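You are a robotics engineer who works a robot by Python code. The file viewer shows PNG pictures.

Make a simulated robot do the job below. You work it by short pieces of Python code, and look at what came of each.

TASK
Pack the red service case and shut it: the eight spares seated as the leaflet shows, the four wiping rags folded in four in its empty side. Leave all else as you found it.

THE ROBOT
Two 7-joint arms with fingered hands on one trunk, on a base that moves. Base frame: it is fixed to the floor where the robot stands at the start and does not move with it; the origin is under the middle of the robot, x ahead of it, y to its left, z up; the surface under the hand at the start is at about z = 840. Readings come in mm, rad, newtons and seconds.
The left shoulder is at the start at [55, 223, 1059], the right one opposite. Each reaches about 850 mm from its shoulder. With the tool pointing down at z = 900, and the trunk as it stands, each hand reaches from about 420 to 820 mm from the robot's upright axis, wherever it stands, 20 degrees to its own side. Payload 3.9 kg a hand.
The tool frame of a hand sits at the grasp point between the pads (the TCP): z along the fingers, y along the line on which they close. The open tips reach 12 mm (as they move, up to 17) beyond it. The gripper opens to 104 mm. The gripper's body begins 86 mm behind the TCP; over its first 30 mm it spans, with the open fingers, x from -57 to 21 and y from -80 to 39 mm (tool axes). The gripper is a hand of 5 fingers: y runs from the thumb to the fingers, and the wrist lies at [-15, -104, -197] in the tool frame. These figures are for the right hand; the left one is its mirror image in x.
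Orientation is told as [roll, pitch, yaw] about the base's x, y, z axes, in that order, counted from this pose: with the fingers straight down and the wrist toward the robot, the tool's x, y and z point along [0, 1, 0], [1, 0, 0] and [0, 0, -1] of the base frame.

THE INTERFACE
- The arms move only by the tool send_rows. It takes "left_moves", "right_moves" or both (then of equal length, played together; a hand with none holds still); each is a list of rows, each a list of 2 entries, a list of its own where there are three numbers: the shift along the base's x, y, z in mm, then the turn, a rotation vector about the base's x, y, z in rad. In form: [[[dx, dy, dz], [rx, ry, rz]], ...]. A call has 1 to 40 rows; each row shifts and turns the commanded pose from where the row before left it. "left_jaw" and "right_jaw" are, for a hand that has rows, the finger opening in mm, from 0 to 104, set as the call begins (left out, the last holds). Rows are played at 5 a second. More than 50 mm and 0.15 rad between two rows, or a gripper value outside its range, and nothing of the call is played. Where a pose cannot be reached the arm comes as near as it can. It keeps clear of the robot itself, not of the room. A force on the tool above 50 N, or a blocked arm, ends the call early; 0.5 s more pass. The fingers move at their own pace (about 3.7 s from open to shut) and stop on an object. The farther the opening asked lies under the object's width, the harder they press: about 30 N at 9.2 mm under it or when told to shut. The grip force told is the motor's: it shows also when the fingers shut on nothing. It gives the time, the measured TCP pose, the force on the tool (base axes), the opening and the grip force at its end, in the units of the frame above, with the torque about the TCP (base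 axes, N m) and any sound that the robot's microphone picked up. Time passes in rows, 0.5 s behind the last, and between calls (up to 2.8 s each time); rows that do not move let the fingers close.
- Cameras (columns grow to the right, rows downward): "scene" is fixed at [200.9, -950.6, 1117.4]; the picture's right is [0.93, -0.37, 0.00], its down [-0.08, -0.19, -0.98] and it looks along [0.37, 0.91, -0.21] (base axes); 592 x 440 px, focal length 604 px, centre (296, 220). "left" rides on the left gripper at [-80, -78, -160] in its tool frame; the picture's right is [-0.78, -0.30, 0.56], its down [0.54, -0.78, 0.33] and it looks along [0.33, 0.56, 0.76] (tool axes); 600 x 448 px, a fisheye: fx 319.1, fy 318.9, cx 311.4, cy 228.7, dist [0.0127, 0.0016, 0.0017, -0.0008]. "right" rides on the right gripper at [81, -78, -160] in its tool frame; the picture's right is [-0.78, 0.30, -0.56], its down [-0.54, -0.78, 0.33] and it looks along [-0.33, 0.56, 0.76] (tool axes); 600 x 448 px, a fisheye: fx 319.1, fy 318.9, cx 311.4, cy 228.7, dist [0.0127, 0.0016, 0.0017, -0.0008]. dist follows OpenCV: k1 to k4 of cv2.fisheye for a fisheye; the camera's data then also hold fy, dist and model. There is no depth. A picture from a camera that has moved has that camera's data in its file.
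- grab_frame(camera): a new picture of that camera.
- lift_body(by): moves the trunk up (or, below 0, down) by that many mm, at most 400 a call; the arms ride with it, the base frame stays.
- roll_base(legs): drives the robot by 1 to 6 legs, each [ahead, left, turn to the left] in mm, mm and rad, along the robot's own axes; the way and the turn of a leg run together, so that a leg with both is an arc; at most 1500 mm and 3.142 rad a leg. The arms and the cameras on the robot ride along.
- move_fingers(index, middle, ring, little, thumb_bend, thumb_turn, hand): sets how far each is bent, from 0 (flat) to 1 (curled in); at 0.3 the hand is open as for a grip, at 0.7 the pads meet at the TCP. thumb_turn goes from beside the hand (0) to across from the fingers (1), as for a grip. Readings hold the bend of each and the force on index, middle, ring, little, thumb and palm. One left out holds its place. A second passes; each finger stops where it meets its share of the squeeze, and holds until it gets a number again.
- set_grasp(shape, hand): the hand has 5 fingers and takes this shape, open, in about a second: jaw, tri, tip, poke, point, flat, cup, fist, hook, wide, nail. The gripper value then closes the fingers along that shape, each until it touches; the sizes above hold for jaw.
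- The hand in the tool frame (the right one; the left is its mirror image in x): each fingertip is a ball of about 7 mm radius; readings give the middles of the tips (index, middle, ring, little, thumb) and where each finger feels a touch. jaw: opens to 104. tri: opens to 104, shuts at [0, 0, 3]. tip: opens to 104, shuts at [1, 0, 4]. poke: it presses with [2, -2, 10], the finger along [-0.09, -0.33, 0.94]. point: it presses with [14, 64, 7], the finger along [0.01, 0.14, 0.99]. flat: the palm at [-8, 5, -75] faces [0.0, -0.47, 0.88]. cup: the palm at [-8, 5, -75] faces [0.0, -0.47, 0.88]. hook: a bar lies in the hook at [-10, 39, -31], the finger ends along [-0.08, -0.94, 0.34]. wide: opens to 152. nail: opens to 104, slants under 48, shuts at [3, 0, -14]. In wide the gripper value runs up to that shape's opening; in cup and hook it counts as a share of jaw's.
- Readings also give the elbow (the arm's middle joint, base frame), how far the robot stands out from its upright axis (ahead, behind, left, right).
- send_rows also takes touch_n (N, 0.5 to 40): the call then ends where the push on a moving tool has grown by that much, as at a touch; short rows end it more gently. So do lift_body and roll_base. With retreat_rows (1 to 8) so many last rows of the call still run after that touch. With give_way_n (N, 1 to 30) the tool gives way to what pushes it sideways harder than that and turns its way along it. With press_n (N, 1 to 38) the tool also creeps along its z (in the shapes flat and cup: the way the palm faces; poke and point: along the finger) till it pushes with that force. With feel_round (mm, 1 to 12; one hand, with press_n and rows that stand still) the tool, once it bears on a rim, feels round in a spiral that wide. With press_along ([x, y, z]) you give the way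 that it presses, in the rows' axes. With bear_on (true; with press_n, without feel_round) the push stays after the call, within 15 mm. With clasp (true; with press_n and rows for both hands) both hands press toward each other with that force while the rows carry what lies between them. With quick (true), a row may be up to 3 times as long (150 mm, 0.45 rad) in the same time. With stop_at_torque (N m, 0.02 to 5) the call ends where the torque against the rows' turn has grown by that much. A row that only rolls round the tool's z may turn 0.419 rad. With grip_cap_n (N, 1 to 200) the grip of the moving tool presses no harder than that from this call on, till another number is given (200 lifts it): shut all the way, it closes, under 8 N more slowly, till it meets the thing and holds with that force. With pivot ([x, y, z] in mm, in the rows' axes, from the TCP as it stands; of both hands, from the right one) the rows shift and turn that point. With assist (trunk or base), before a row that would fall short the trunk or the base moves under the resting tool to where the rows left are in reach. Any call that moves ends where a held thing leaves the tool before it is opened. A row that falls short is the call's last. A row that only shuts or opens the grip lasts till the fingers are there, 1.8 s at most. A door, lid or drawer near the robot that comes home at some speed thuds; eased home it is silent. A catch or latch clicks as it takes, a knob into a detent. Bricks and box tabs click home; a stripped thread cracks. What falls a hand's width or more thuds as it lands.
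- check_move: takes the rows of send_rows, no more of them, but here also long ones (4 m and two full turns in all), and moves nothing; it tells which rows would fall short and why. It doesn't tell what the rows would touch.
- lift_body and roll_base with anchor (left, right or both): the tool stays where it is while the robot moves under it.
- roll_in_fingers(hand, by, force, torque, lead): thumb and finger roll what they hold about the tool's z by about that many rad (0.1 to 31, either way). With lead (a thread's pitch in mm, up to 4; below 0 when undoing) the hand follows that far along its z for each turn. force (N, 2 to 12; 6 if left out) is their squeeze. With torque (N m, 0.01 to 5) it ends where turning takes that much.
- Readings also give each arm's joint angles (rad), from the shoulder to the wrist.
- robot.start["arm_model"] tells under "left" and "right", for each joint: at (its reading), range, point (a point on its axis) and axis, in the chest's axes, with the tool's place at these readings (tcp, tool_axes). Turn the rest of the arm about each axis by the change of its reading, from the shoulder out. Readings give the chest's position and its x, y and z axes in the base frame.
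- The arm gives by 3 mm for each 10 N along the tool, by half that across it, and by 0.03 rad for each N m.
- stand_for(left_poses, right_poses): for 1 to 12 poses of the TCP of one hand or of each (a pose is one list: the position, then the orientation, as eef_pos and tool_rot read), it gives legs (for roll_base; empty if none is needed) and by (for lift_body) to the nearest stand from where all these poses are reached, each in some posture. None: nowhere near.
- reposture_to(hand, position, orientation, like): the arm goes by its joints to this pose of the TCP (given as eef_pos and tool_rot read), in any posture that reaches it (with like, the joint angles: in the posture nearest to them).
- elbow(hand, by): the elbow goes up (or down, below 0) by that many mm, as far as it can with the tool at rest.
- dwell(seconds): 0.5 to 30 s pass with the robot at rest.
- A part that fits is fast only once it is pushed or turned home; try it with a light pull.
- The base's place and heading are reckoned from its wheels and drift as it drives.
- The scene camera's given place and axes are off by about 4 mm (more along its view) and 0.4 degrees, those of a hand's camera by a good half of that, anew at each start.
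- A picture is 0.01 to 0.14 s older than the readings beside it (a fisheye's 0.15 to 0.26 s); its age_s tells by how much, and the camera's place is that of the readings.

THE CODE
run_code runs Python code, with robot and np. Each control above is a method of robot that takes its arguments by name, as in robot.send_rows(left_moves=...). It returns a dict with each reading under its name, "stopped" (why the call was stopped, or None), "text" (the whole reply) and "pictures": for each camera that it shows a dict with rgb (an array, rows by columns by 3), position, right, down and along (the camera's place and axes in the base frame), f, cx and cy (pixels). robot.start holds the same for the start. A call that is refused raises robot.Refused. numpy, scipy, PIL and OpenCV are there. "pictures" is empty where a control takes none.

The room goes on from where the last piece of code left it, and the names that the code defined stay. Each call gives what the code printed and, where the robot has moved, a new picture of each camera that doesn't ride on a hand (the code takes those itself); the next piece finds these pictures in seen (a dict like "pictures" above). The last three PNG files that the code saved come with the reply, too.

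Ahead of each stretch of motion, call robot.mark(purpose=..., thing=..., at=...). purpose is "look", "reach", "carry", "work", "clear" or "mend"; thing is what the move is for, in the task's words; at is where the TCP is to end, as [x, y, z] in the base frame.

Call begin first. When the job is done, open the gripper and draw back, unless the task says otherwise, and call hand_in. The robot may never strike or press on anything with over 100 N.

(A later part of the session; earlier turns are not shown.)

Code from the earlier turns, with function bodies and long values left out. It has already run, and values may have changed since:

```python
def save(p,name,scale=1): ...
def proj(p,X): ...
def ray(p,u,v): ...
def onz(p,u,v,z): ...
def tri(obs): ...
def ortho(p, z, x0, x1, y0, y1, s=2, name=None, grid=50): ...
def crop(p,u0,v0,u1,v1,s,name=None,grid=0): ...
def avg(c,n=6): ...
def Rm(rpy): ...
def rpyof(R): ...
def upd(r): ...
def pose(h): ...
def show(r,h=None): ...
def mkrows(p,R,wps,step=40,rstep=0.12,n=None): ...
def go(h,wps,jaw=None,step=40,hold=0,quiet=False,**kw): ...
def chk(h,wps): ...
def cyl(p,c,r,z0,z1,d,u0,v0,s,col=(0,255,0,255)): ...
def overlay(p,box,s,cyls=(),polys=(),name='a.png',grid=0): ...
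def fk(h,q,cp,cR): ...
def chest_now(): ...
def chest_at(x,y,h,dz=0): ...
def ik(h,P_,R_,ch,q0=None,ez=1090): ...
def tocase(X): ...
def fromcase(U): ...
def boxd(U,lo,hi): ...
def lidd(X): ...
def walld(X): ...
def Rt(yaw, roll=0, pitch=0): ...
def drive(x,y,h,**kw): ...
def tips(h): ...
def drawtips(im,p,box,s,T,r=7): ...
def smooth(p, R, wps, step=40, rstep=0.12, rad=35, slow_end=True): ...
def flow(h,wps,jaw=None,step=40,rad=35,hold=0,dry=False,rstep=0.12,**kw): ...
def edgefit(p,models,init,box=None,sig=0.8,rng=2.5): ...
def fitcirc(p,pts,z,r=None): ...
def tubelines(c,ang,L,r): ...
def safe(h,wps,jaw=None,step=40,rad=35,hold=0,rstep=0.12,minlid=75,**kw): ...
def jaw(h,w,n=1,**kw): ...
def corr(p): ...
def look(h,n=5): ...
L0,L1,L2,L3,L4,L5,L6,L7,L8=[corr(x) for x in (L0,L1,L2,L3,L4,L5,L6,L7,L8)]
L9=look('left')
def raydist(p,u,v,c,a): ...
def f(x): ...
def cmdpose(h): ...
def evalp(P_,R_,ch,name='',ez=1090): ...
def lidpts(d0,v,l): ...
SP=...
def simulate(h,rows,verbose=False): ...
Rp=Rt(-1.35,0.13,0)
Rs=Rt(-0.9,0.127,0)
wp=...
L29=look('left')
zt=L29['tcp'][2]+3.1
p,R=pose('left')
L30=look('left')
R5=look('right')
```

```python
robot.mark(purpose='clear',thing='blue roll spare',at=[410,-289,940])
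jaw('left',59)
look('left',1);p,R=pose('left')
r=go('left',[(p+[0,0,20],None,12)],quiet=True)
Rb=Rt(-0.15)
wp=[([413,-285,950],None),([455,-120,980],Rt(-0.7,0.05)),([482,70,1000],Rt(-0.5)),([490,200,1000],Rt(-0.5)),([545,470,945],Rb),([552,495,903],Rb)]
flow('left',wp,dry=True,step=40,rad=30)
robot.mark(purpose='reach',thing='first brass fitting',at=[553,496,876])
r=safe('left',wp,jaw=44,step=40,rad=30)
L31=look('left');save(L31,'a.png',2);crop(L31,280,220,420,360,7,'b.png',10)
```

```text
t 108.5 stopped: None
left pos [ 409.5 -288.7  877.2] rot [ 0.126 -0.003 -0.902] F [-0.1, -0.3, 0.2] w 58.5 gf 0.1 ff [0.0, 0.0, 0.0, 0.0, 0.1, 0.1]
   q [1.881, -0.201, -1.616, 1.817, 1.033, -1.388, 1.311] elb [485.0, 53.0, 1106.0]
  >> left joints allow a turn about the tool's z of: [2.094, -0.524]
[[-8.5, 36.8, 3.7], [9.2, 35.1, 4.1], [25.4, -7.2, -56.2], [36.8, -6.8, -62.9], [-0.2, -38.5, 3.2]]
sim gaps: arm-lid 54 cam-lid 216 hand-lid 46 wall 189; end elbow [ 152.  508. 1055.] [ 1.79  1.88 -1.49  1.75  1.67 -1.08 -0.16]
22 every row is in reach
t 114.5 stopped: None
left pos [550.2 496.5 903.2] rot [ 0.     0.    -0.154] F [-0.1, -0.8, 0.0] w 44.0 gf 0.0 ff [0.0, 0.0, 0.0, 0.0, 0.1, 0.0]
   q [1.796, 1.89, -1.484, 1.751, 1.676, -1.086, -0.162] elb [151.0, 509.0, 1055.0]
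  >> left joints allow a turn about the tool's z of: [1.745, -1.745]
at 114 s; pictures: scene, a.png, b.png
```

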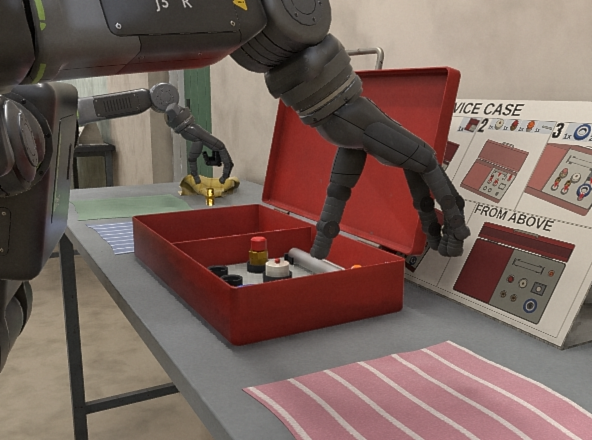

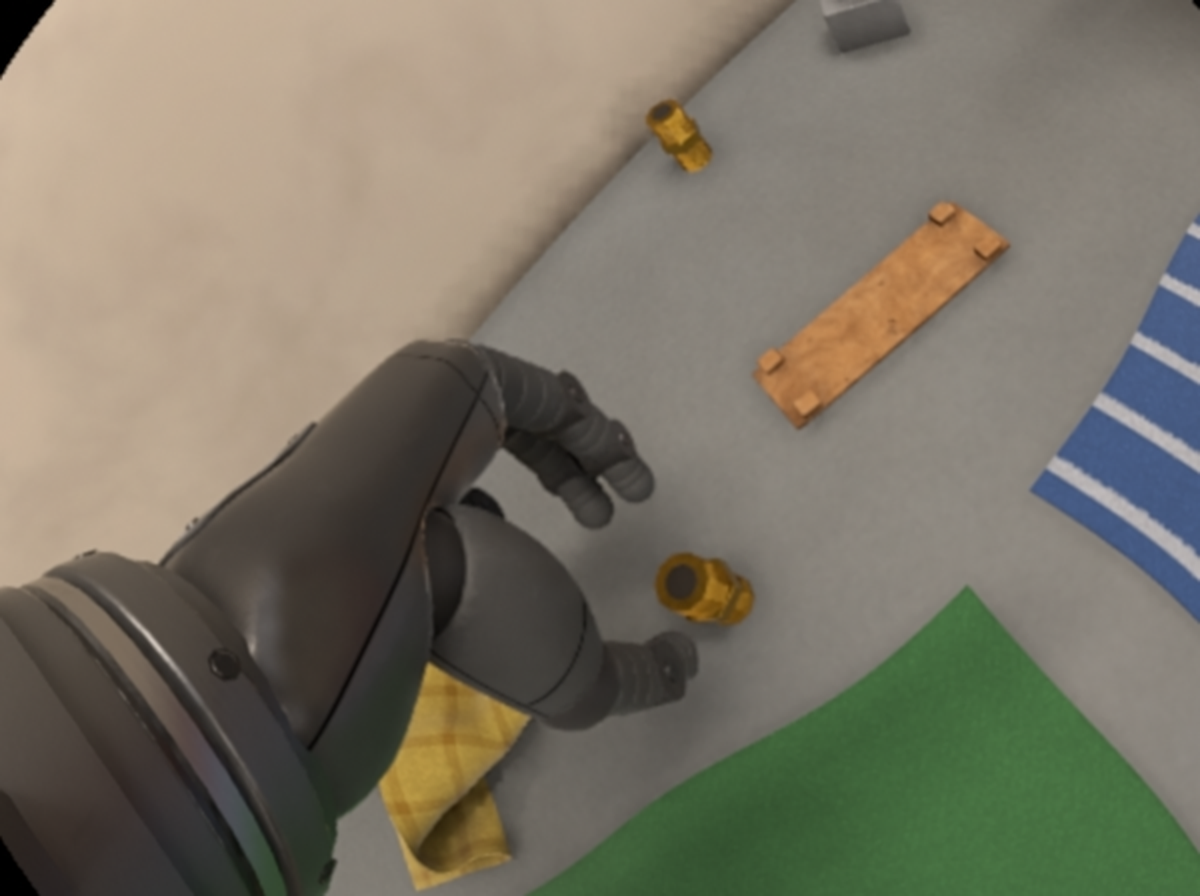

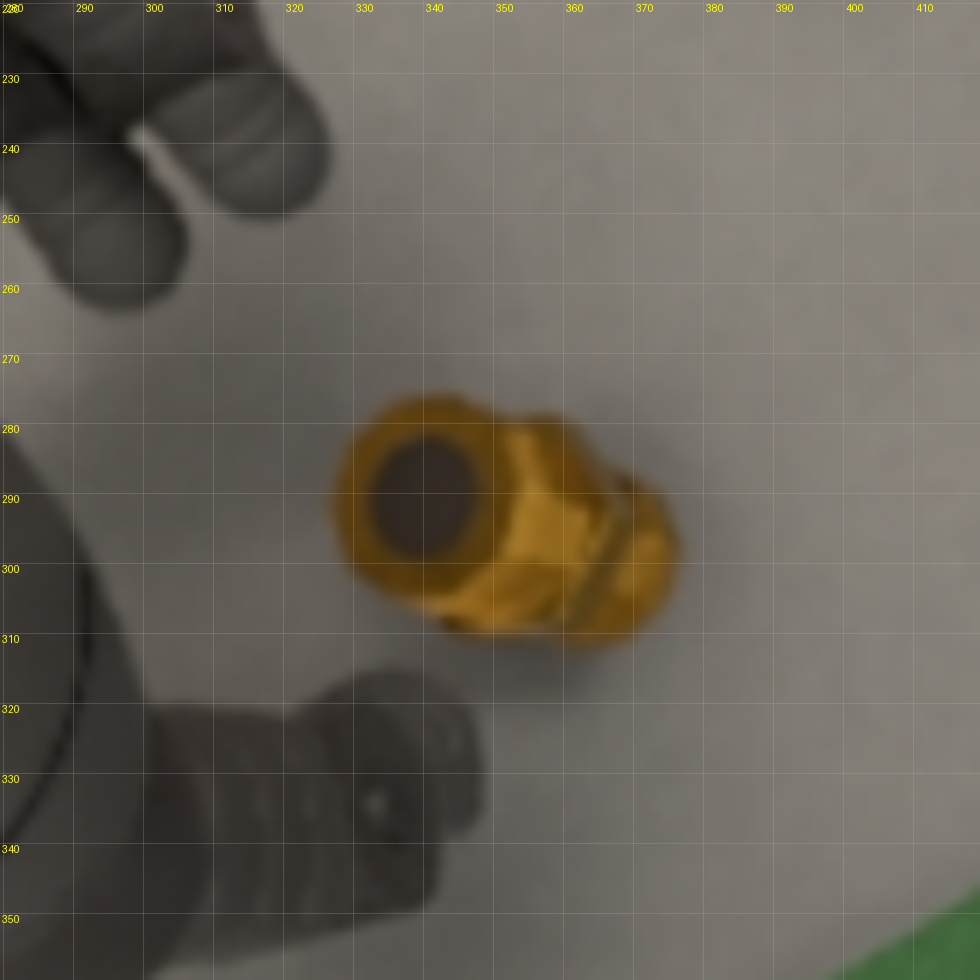

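```python
cb=fitcirc(L31,[(370,287.5),(375,292),(377,298),(374,306),(368,311),(362,312.3)],840,10);print(cb)
for z in (876,878,880): print(z,onz(L31,340,290.3,z))
c=onz(L31,340,290.3,878);c=(c[:2]+cb[0])/2
tg=np.array([c[0],c[1],871.5])-Rb@[0,1,3.5];print(tg)
r=go('left',[(tg+[0,0,12],Rb,12),(tg,None,8)],touch_n=4)
jaw('left',5,grip_cap_n=10)
L32=look('left');overlay(L32,(270,220,420,370),6,[(c[0],c[1],10,840,878)],name='a.png',grid=10)
```

```text
(array([548.6, 494.1]), np.float64(0.3))
876 [550.35232743 495.10859867 876.        ]
878 [549.38064929 494.40665418 878.        ]
880 [548.40897115 493.70470968 880.        ]
[548.00155357 494.40276522 875.        ]
t 116.8 stopped: None
left pos [549.  492.6 875.2] rot [ 0.     0.    -0.154] F [0.1, -0.5, 0.1] w 44.0 gf 0.1 ff [0.0, 0.0, 0.0, 0.1, 0.1, 0.1]
   q [1.765, 1.904, -1.55, 1.777, 1.667, -0.988, -0.161] elb [146.0, 509.0, 1056.0]
  >> left joints allow a turn about the tool's z of: [1.92, -1.92]
t 118.4 stopped: None
left pos [548.9 492.9 875. ] rot [ 0.     0.    -0.152] F [-0.2, -0.2, 0.1] w 16.0 gf 6.8 ff [2.7, 2.8, 0.1, 0.0, 4.9, 0.0]
   q [1.765, 1.904, -1.55, 1.777, 1.667, -0.988, -0.161] elb [146.0, 509.0, 1056.0]
  >> left joints allow a turn about the tool's z of: [1.92, -1.92]
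[[-8.3, 11.8, 3.8], [8.9, 15.1, 3.2], [24.4, -6.4, -60.8], [35.7, -8.0, -66.8], [-0.4, -16.2, 2.4]]
at 118 s; pictures: scene, a.png
```

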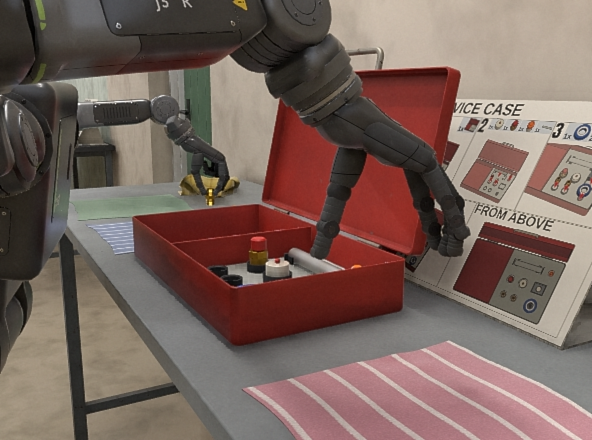

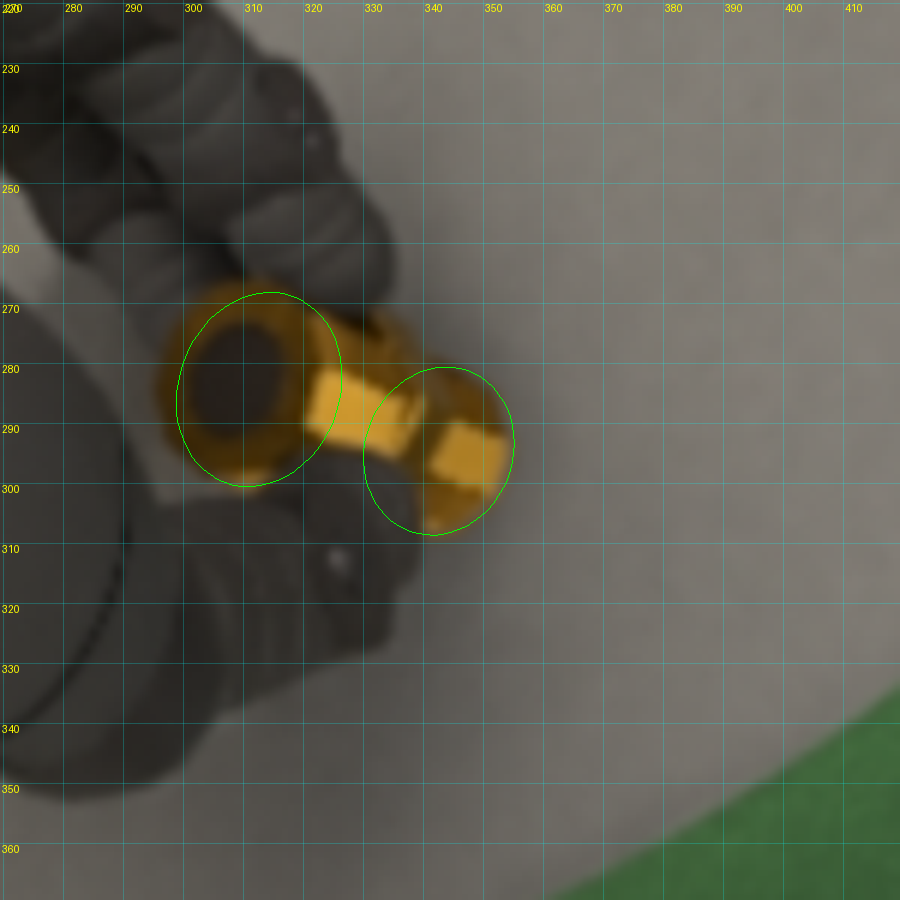

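```python
p,R=pose('left');Rs=Rt(-0.65)
wp=[(p+[0,-3,45],None),([520,330,970],Rt(-0.4)),([492,190,1000],Rt(-0.5)),([482,70,1000],Rt(-0.5)),([445,-110,975],Rs),([406,-208,950],Rs),([405,-209,919],Rs)]
flow('left',wp,dry=True,step=38,rad=25)
robot.mark(purpose='carry',thing='first brass fitting',at=[405,-209,897])
r=safe('left',wp,step=38,rad=25)
L33=look('left');save(L33,'a.png',2);crop(L33,280,240,400,340,9,'b.png',10)
S2=avg('scene',3);crop(S2,190,210,290,300,8,'c.png',10)
```

```text
sim gaps: arm-lid 49 cam-lid 213 hand-lid 48 wall 193; end elbow [ 499.  118. 1131.] [ 1.95 -0.   -1.52  2.08  1.14 -1.52  1.61]
22 every row is in reach
t 124.0 stopped: None
left pos [ 405.8 -209.1  919. ] rot [-0.004 -0.003 -0.644] F [-0.2, -0.4, -0.7] w 14.0 gf 7.1 ff [2.2, 3.1, 0.0, 0.0, 5.0, 0.0]
   q [1.95, 0.009, -1.522, 2.096, 1.138, -1.524, 1.628] elb [500.0, 120.0, 1133.0]
  >> left joints allow a turn about the tool's z of: [3.316, -1.222]
at 124 s; pictures: scene, a.png, b.png, c.png
```

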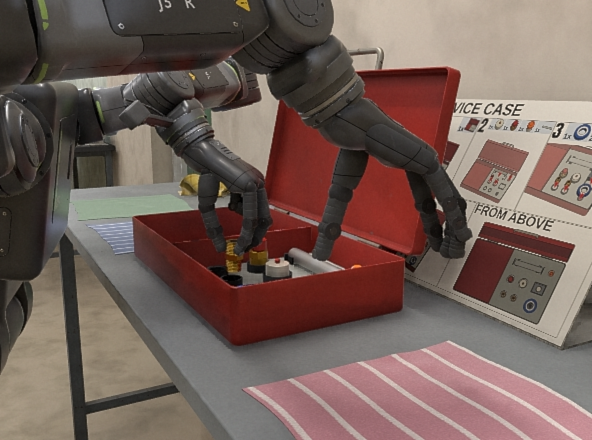

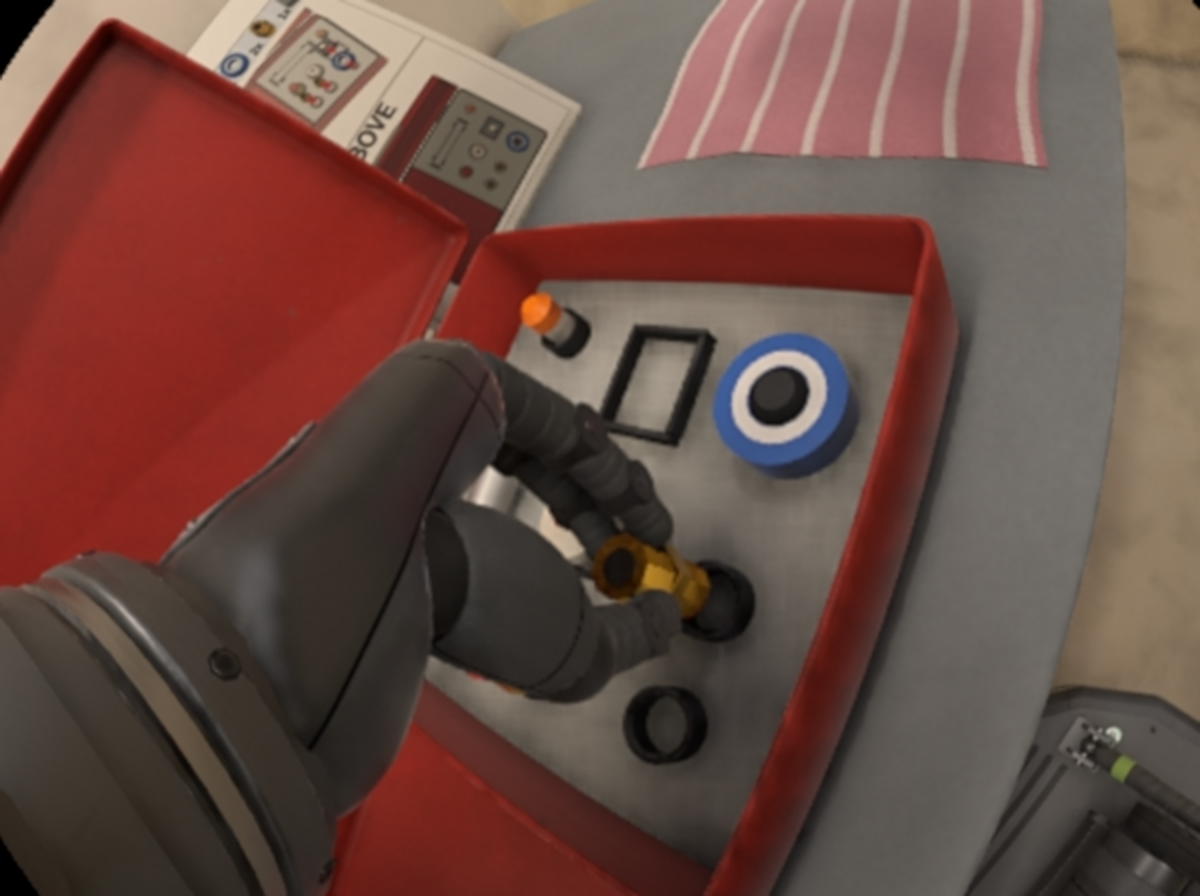

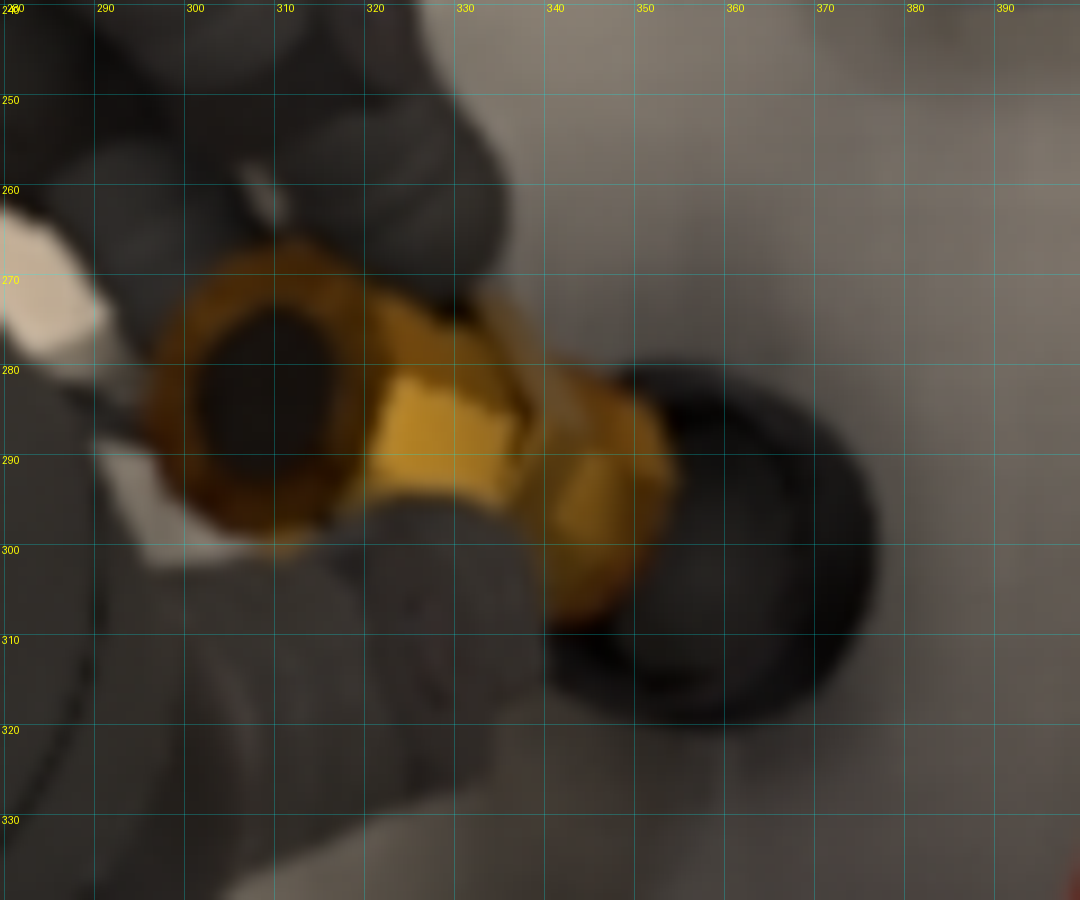

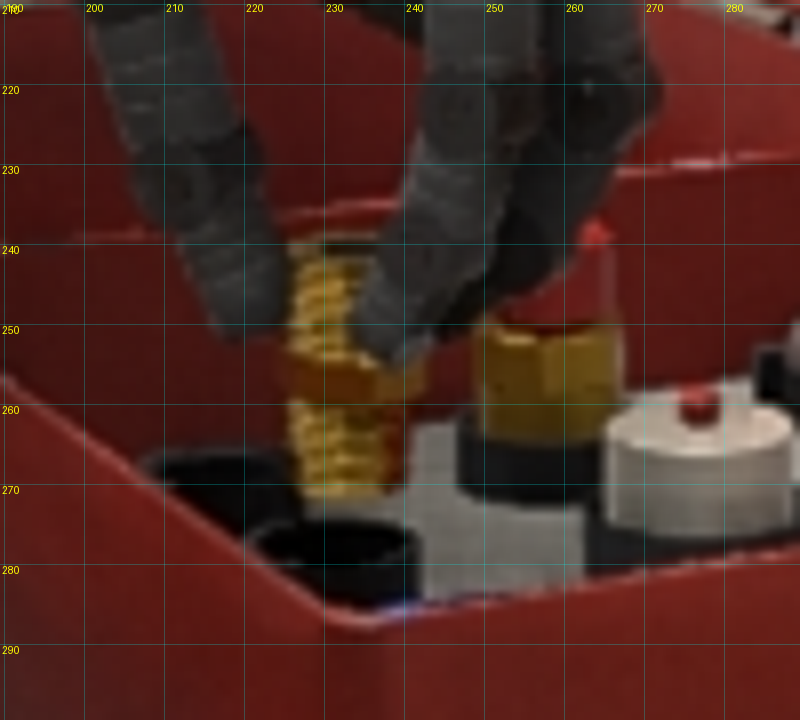

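```python
zb=L33['tcp'][2]-35;print(L33['tcp'])
pb=fitcirc(L33,[(348,281.5),(352.5,285),(355,293),(353,300),(349,306.5),(343,309)],zb,10);print(pb,onz(L33,309,283.3,zb+38))
rb=fitcirc(L33,[(369,285.5),(375,291),(377.4,300),(375,310),(369,317.5),(358,321)],862,14.5);rt=fitcirc(L33,[(349,280),(354,279),(361,280.5),(341,316)],875,14.5);print(rb,rt)
d=(0.7*rb[0]+0.3*rt[0])-pb[0];print(d)
look('left',1);p,R=pose('left')
if np.linalg.norm(d)<5:
    r=go('left',[(p+[d[0],d[1],-6],None,10),(p+[d[0],d[1],-24],None,3)],touch_n=3.5)
L34=look('left');crop(L34,280,240,400,340,7,'b.png',10)
S2=avg('scene',3);crop(S2,190,210,290,300,7,'c.png',10)
```

```text
[ 405.80677068 -209.01297201  918.92262456]
(array([ 406.7, -207.7]), np.float64(0.4)) [ 409.12170672 -207.25282675  921.92262456]
(array([ 403. , -207.3]), np.float64(0.2)) (array([ 403.2, -207.6]), np.float64(0.3))
[-3.64  0.31]
t 126.3 stopped: stopped in row 7 (left hand): the force on the tool changed by as much as was asked; the commanded pose now lies on the row's line, as far along as the tool got
left pos [ 402.5 -208.6  896.7] rot [-0.004 -0.003 -0.644] F [-0.4, -0.7, 0.4] w 15.5 gf 8.7 ff [3.0, 4.4, 0.0, 0.1, 6.9, 0.0]
   q [1.913, -0.002, -1.569, 2.114, 1.079, -1.515, 1.663] elb [502.0, 116.0, 1120.0]
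  >> left joints allow a turn about the tool's z of: [3.491, -1.222]
  >> stopped in row 7 (left hand): the force on the tool changed by as much as was asked; the commanded pose now lies on the row's line, as far along as the tool got
at 126 s; pictures: scene, b.png, c.png
```

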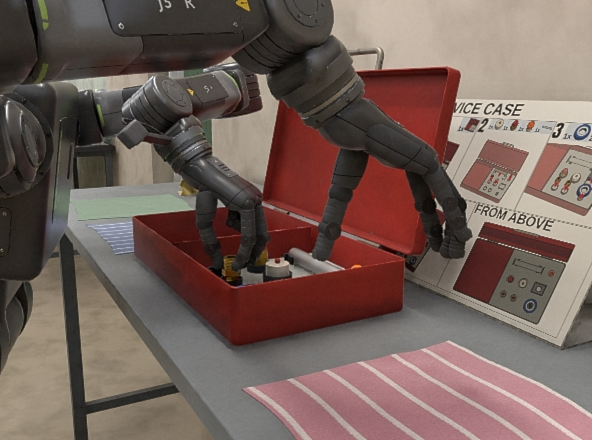

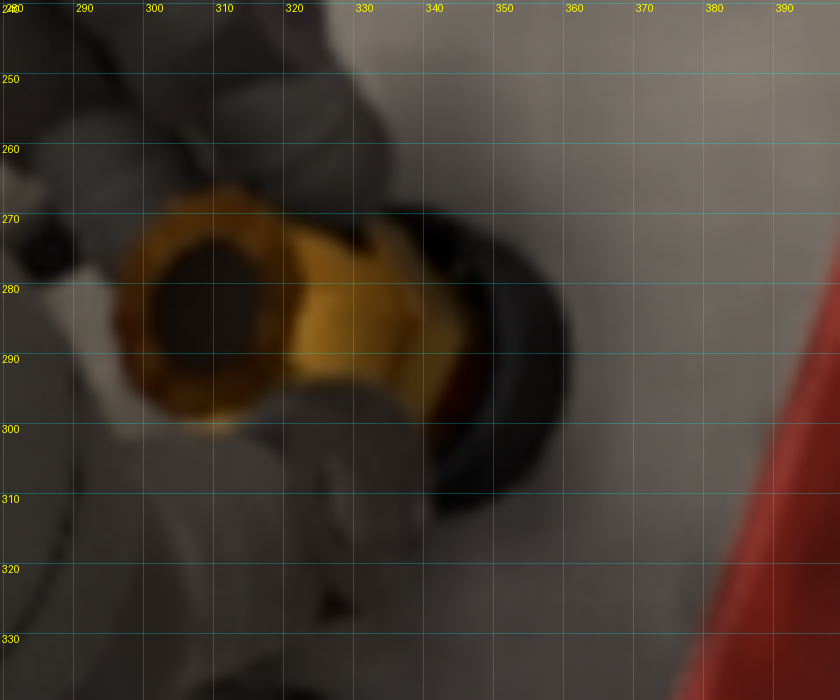

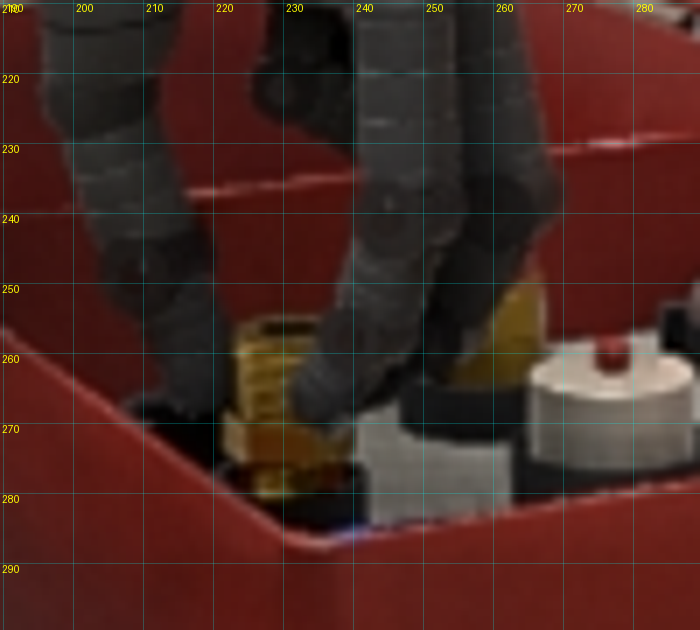

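```python
robot.mark(purpose='clear',thing='first brass fitting',at=[403,-208,945])
jaw('left',32)
look('left',1);p,R=pose('left')
r=go('left',[(p+[0,0,22],None,12)],quiet=True)
crop(L9,250,110,320,180,8,'a.png',10);crop(L31,305,35,375,105,8,'b.png',10)
b2=tri([(L9,269.3,131),(L31,330.5,55),(L1,392.5,94.5)]);print(b2,tocase(b2[0]))
print('wall',[tocase(onz(L31,u,v,840)).round() for u,v in [(398,0),(300,97),(245,158)]],[tocase(onz(L9,u,v,840)).round() for u,v in [(428,0),(300,108),(245,165)]])
```

```text
t 127.9 stopped: None
left pos [ 402.7 -208.6  896.7] rot [-0.004 -0.003 -0.644] F [0.0, -0.3, 0.0] w 32.2 gf 0.2 ff [0.0, 0.1, 0.0, 0.0, 0.0, 0.0]
   q [1.913, -0.002, -1.571, 2.114, 1.079, -1.515, 1.663] elb [502.0, 116.0, 1120.0]
  >> left joints allow a turn about the tool's z of: [3.491, -1.222]
[[-9.0, 23.7, 4.4], [9.2, 23.1, 4.1], [25.8, -7.9, -57.6], [36.2, -8.4, -64.1], [0.0, -23.9, 2.6]]
(array([767.3, 371.2, 876.7]), [[0.0, 0.6], [-1.2, 0.4], [0.9, -0.4]]) [247.22580534 237.09213647 876.7       ]
wall [array([287.,  95., 840.]), array([288., 288., 840.]), array([290., 391., 840.])] [array([291.,   2., 840.]), array([293., 202., 840.]), array([289., 293., 840.])]
at 129 s; pictures: scene, a.png, b.png
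```

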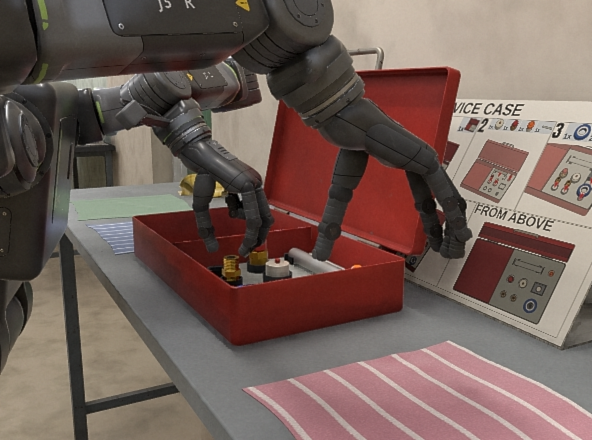

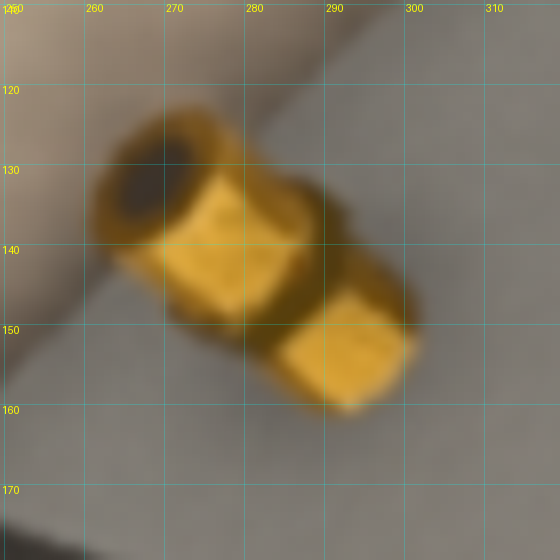

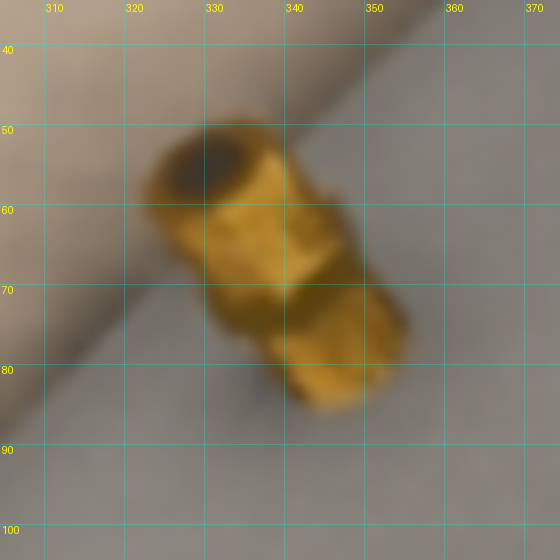

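```python
SP36=SP.copy();SP36[:5,1]-=[8,7,4,0,2];SP36[5:8,1]+=[8,7,4]
ch=chest_now();qn=np.array([1.7,1.2,-1.4,1.4,1.7,-1,-0.2])
for yw in (0.12,-0.4,-0.8,-1.1,-1.35):
  for ro,pi in ((0,0),(0,-0.15),(0.15,-0.1),(0.25,0),(0.25,-0.1)):
        R_=Rt(yw,ro,pi);P_=np.array([765.5,371,875.]);q,e,pts=ik('left',P_,R_,ch,qn,1050)
        X=P_+SP36[:,:3]@R_.T;d=walld(X)-SP36[:,3]-3
        print(yw,ro,pi,'err %.0f wall %.0f (%d)'%(e,d.min(),d.argmin()),q.round(2))
```

```text
0.12 0 0 err 0 wall -8 (4) [ 1.63  1.19 -1.4   1.38  1.21 -1.07  0.53]
0.12 0 -0.15 err 0 wall -2 (4) [ 1.62  1.27 -1.45  1.53  1.08 -0.92  0.67]
0.12 0.15 -0.1 err 0 wall -4 (4) [ 1.63  1.2  -1.44  1.52  0.97 -1.08  0.67]
0.12 0.25 0 err 0 wall -8 (4) [ 1.65  1.12 -1.43  1.44  0.97 -1.22  0.58]
0.12 0.25 -0.1 err 0 wall -4 (4) [ 1.64  1.17 -1.46  1.53  0.88 -1.15  0.69]
-0.4 0 0 err 0 wall -7 (4) [ 1.63  1.17 -1.39  1.18  1.67 -1.02 -0.29]
-0.4 0 -0.15 err 0 wall -1 (4) [ 1.62  1.26 -1.44  1.29  1.76 -0.82 -0.32]
-0.4 0.15 -0.1 err 0 wall 0 (4) [ 1.62  1.26 -1.42  1.38  1.49 -0.85 -0.16]
-0.4 0.25 0 err 0 wall -2 (4) [ 1.63  1.21 -1.41  1.39  1.34 -0.98 -0.11]
-0.4 0.25 -0.1 err 0 wall 2 (4) [ 1.62  1.27 -1.43  1.46  1.33 -0.84 -0.06]
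-0.8 0 0 err 0 wall -11 (14) [ 1.65  1.06 -1.36  0.89  1.94 -1.22 -0.89]
-0.8 0 -0.15 err 0 wall -4 (14) [ 1.64  1.14 -1.44  0.95  2.15 -1.09 -0.99]
-0.8 0.15 -0.1 err 0 wall 4 (14) [ 1.63  1.2  -1.42  1.14  1.95 -0.98 -0.88]
-0.8 0.25 0 err 0 wall 6 (14) [ 1.63  1.19 -1.39  1.23  1.74 -0.99 -0.77]
-0.8 0.25 -0.1 err 0 wall 11 (14) [ 1.62  1.24 -1.42  1.26  1.85 -0.88 -0.82]
-1.1 0 0 err 0 wall -15 (14) [ 1.65  0.89 -1.27  0.55  1.96 -1.49 -1.31]
-1.1 0 -0.15 err 0 wall -11 (14) [ 1.65  0.93 -1.38  0.54  2.22 -1.44 -1.4 ]
-1.1 0.15 -0.1 err 0 wall -0 (14) [ 1.64  1.08 -1.4   0.87  2.14 -1.22 -1.32]
-1.1 0.25 0 err 0 wall 5 (14) [ 1.64  1.12 -1.38  1.03  1.97 -1.15 -1.23]
-1.1 0.25 -0.1 err 0 wall 8 (14) [ 1.63  1.16 -1.42  1.03  2.11 -1.09 -1.3 ]
-1.35 0 0 err 7 wall -15 (14) [ 1.73  0.68 -1.22  0.13  1.86 -1.69 -1.7 ]
-1.35 0 -0.15 err 13 wall -14 (14) [ 1.69  0.72 -1.15  0.13  1.96 -1.71 -1.73]
-1.35 0.15 -0.1 err 0 wall -2 (14) [ 1.65  0.91 -1.33  0.52  2.14 -1.51 -1.65]
-1.35 0.25 0 err 0 wall 6 (14) [ 1.65  1.03 -1.36  0.81  2.06 -1.35 -1.56]
-1.35 0.25 -0.1 err 0 wall 7 (14) [ 1.64  1.03 -1.4   0.76  2.21 -1.34 -1.63]
at 129 s; pictures: none, as the robot has not moved
```

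```python
Rb=Rt(-0.75,0.25,-0.12)
wp=[([408,-205,950],None),([447,-110,978],None),([482,70,1000],Rt(-0.5)),([492,190,1000],Rt(-0.5)),([600,320,975],Rt(-0.6,0.1,-0.05)),([748,368,930],Rb),([758,370,902],Rb)]
flow('left',wp,dry=True,step=40,rad=25)
robot.mark(purpose='reach',thing='second brass fitting',at=[765,371,875])
r=safe('left',wp,jaw=38,step=40,rad=25)
L35=look('left');save(L35,'a.png',2);crop(L35,280,220,420,360,7,'b.png',10)
```

```text
sim gaps: arm-lid 53 cam-lid 190 hand-lid 45 wall 21; end elbow [ 343.  471. 1054.] [ 1.64  1.28 -1.38  1.34  1.77 -0.9  -0.7 ]
21 every row is in reach
t 134.3 stopped: None
left pos [758.7 369.6 902. ] rot [ 0.25  -0.117 -0.75 ] F [-0.5, -0.3, 0.2] w 37.5 gf 0.1 ff [0.0, 0.0, 0.1, 0.1, 0.0, 0.1]
   q [1.648, 1.281, -1.386, 1.34, 1.768, -0.908, -0.693] elb [343.0, 472.0, 1055.0]
  >> left joints allow a turn about the tool's z of: [1.222, -3.665]
at 134 s; pictures: scene, a.png, b.png
```

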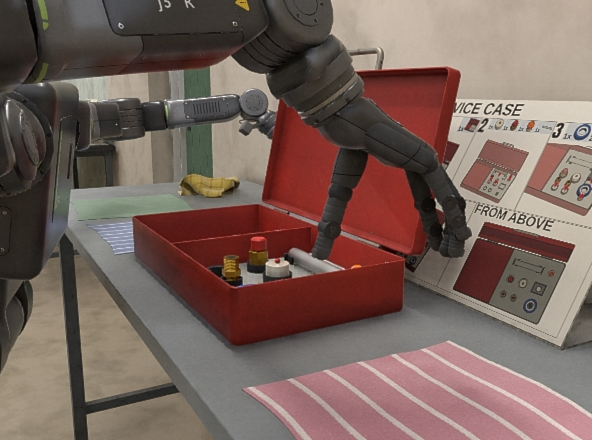

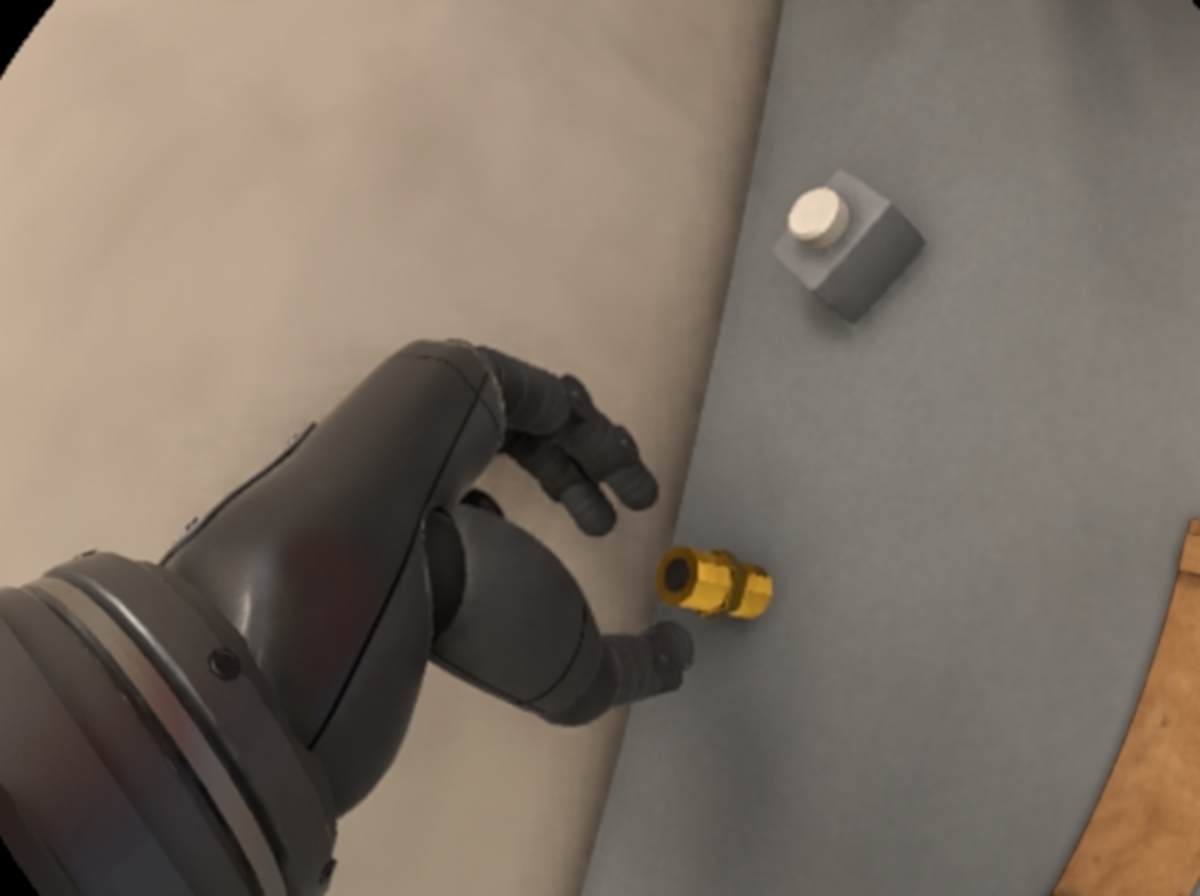

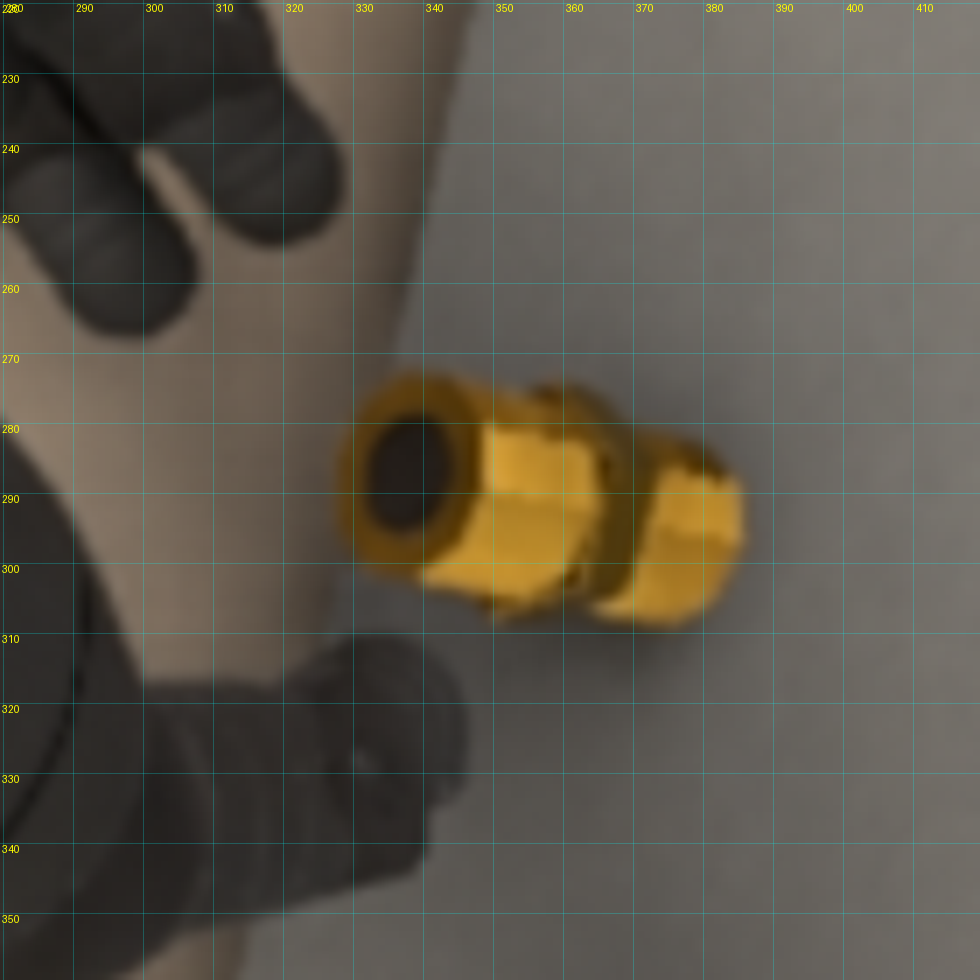

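```python
cb=fitcirc(L35,[(378,282),(383,286),(386,294),(384,302),(380,307),(374,309.3)],840,10.2);print(cb)
ct=onz(L35,338,287,879);print(ct)
c=(ct[:2]+cb[0])/2
tg=np.array([c[0],c[1],872.3])-Rb@[0,0,3.5];print(tg)
r=go('left',[(tg+[-1,0,12],Rb,12),(tg,None,8)],touch_n=4)
if not r['stopped']: jaw('left',5,grip_cap_n=10)
L36=look('left');overlay(L36,(270,220,420,370),6,[(c[0],c[1],10.2,840,879)],name='a.png',grid=10)
```

```text
(array([763.8, 369.7]), np.float64(0.4))
[764.48984892 369.30021216 879.        ]
[763.25764229 369.14324956 875.66680617]
t 135.9 stopped: None
left pos [763.1 369.7 875.1] rot [ 0.25  -0.117 -0.75 ] F [-0.3, -0.7, 0.1] w 37.5 gf 0.0 ff [0.1, 0.0, 0.0, 0.0, 0.0, 0.0]
   q [1.588, 1.269, -1.389, 1.321, 1.784, -0.848, -0.723] elb [346.0, 470.0, 1047.0]
  >> left joints allow a turn about the tool's z of: [1.222, -3.491]
t 137.2 stopped: None
left pos [763.1 369.6 874.9] rot [ 0.25  -0.117 -0.75 ] F [-0.4, -0.5, 0.2] w 16.5 gf 9.6 ff [3.9, 3.5, 0.0, 0.0, 7.5, 0.0]
   q [1.588, 1.269, -1.389, 1.321, 1.782, -0.846, -0.723] elb [346.0, 470.0, 1047.0]
  >> left joints allow a turn about the tool's z of: [1.222, -3.491]
[[-8.6, 14.0, 4.4], [9.7, 14.3, 3.4], [25.0, -6.7, -60.8], [35.4, -6.7, -66.8], [-0.4, -13.8, 2.0]]
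at 137 s; pictures: scene, a.png
```

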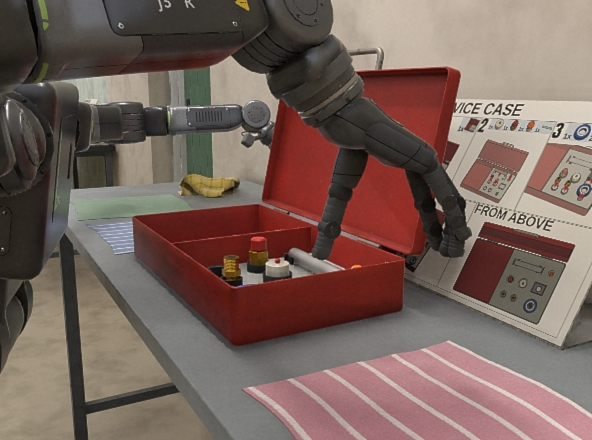

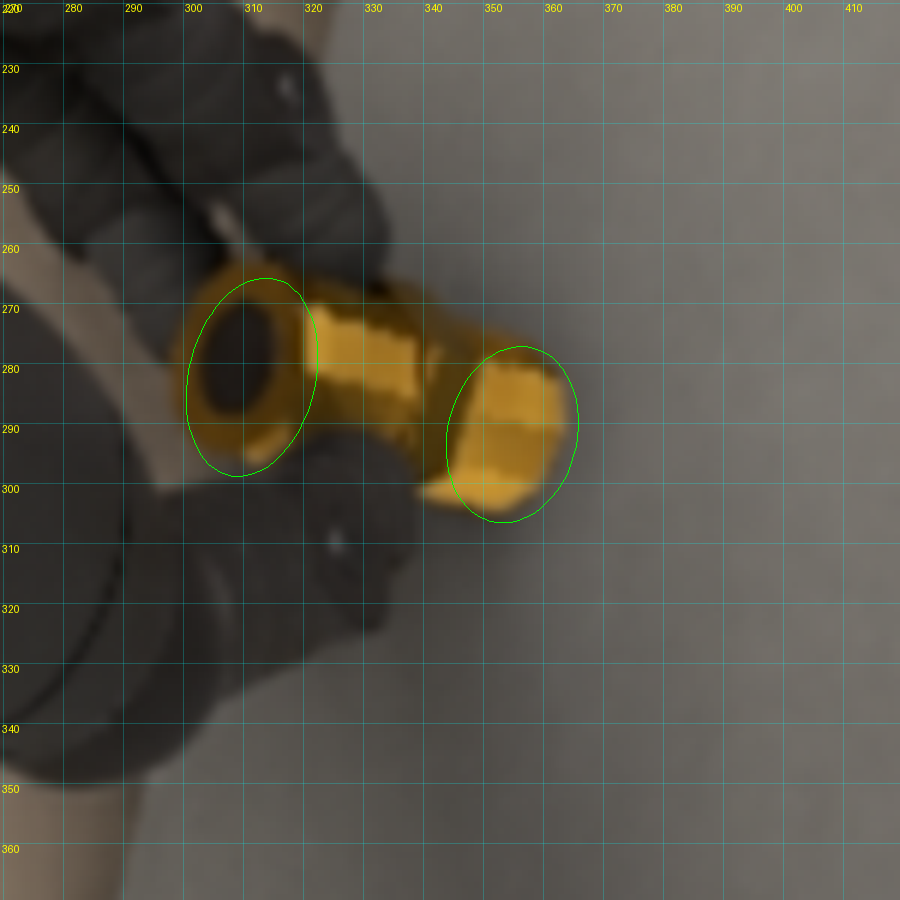

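```python
p,R=pose('left');Rs=Rt(-0.5,0.25,-0.12)
wp=[(p+[-6,0,40],None),([600,320,975],Rt(-0.6,0.1,-0.05)),([492,190,1000],Rt(-0.5)),([482,70,1000],Rt(-0.5)),([445,-80,980],Rt(-0.5,0.15,-0.05)),([399,-158,955],Rs),([396,-159,921],Rs)]
flow('left',wp,dry=True,step=38,rad=25)
robot.mark(purpose='carry',thing='second brass fitting',at=[397,-159,897])
r=safe('left',wp,step=38,rad=25)
L37=look('left');save(L37,'a.png',2);crop(L37,280,240,410,340,8,'b.png',10)
S2=avg('scene',3);crop(S2,170,200,280,300,8,'c.png',10)
```

```text
sim gaps: arm-lid 76 cam-lid 189 hand-lid 46 wall 24; end elbow [ 477.   80. 1171.] [ 2.08 -0.13 -1.59  2.18  1.19 -1.81  1.85]
21 every row is in reach
t 142.9 stopped: None
left pos [ 395.6 -158.4  921.4] rot [ 0.251 -0.126 -0.508] F [0.0, -0.4, -0.2] w 16.2 gf 10.2 ff [3.7, 4.1, 0.1, 0.1, 7.9, 0.0]
   q [2.169, -0.117, -1.623, 2.21, 1.232, -1.73, 1.895] elb [468.0, 83.0, 1197.0]
  >> left joints allow a turn about the tool's z of: [3.665, -0.698]
at 143 s; pictures: scene, a.png, b.png, c.png
```

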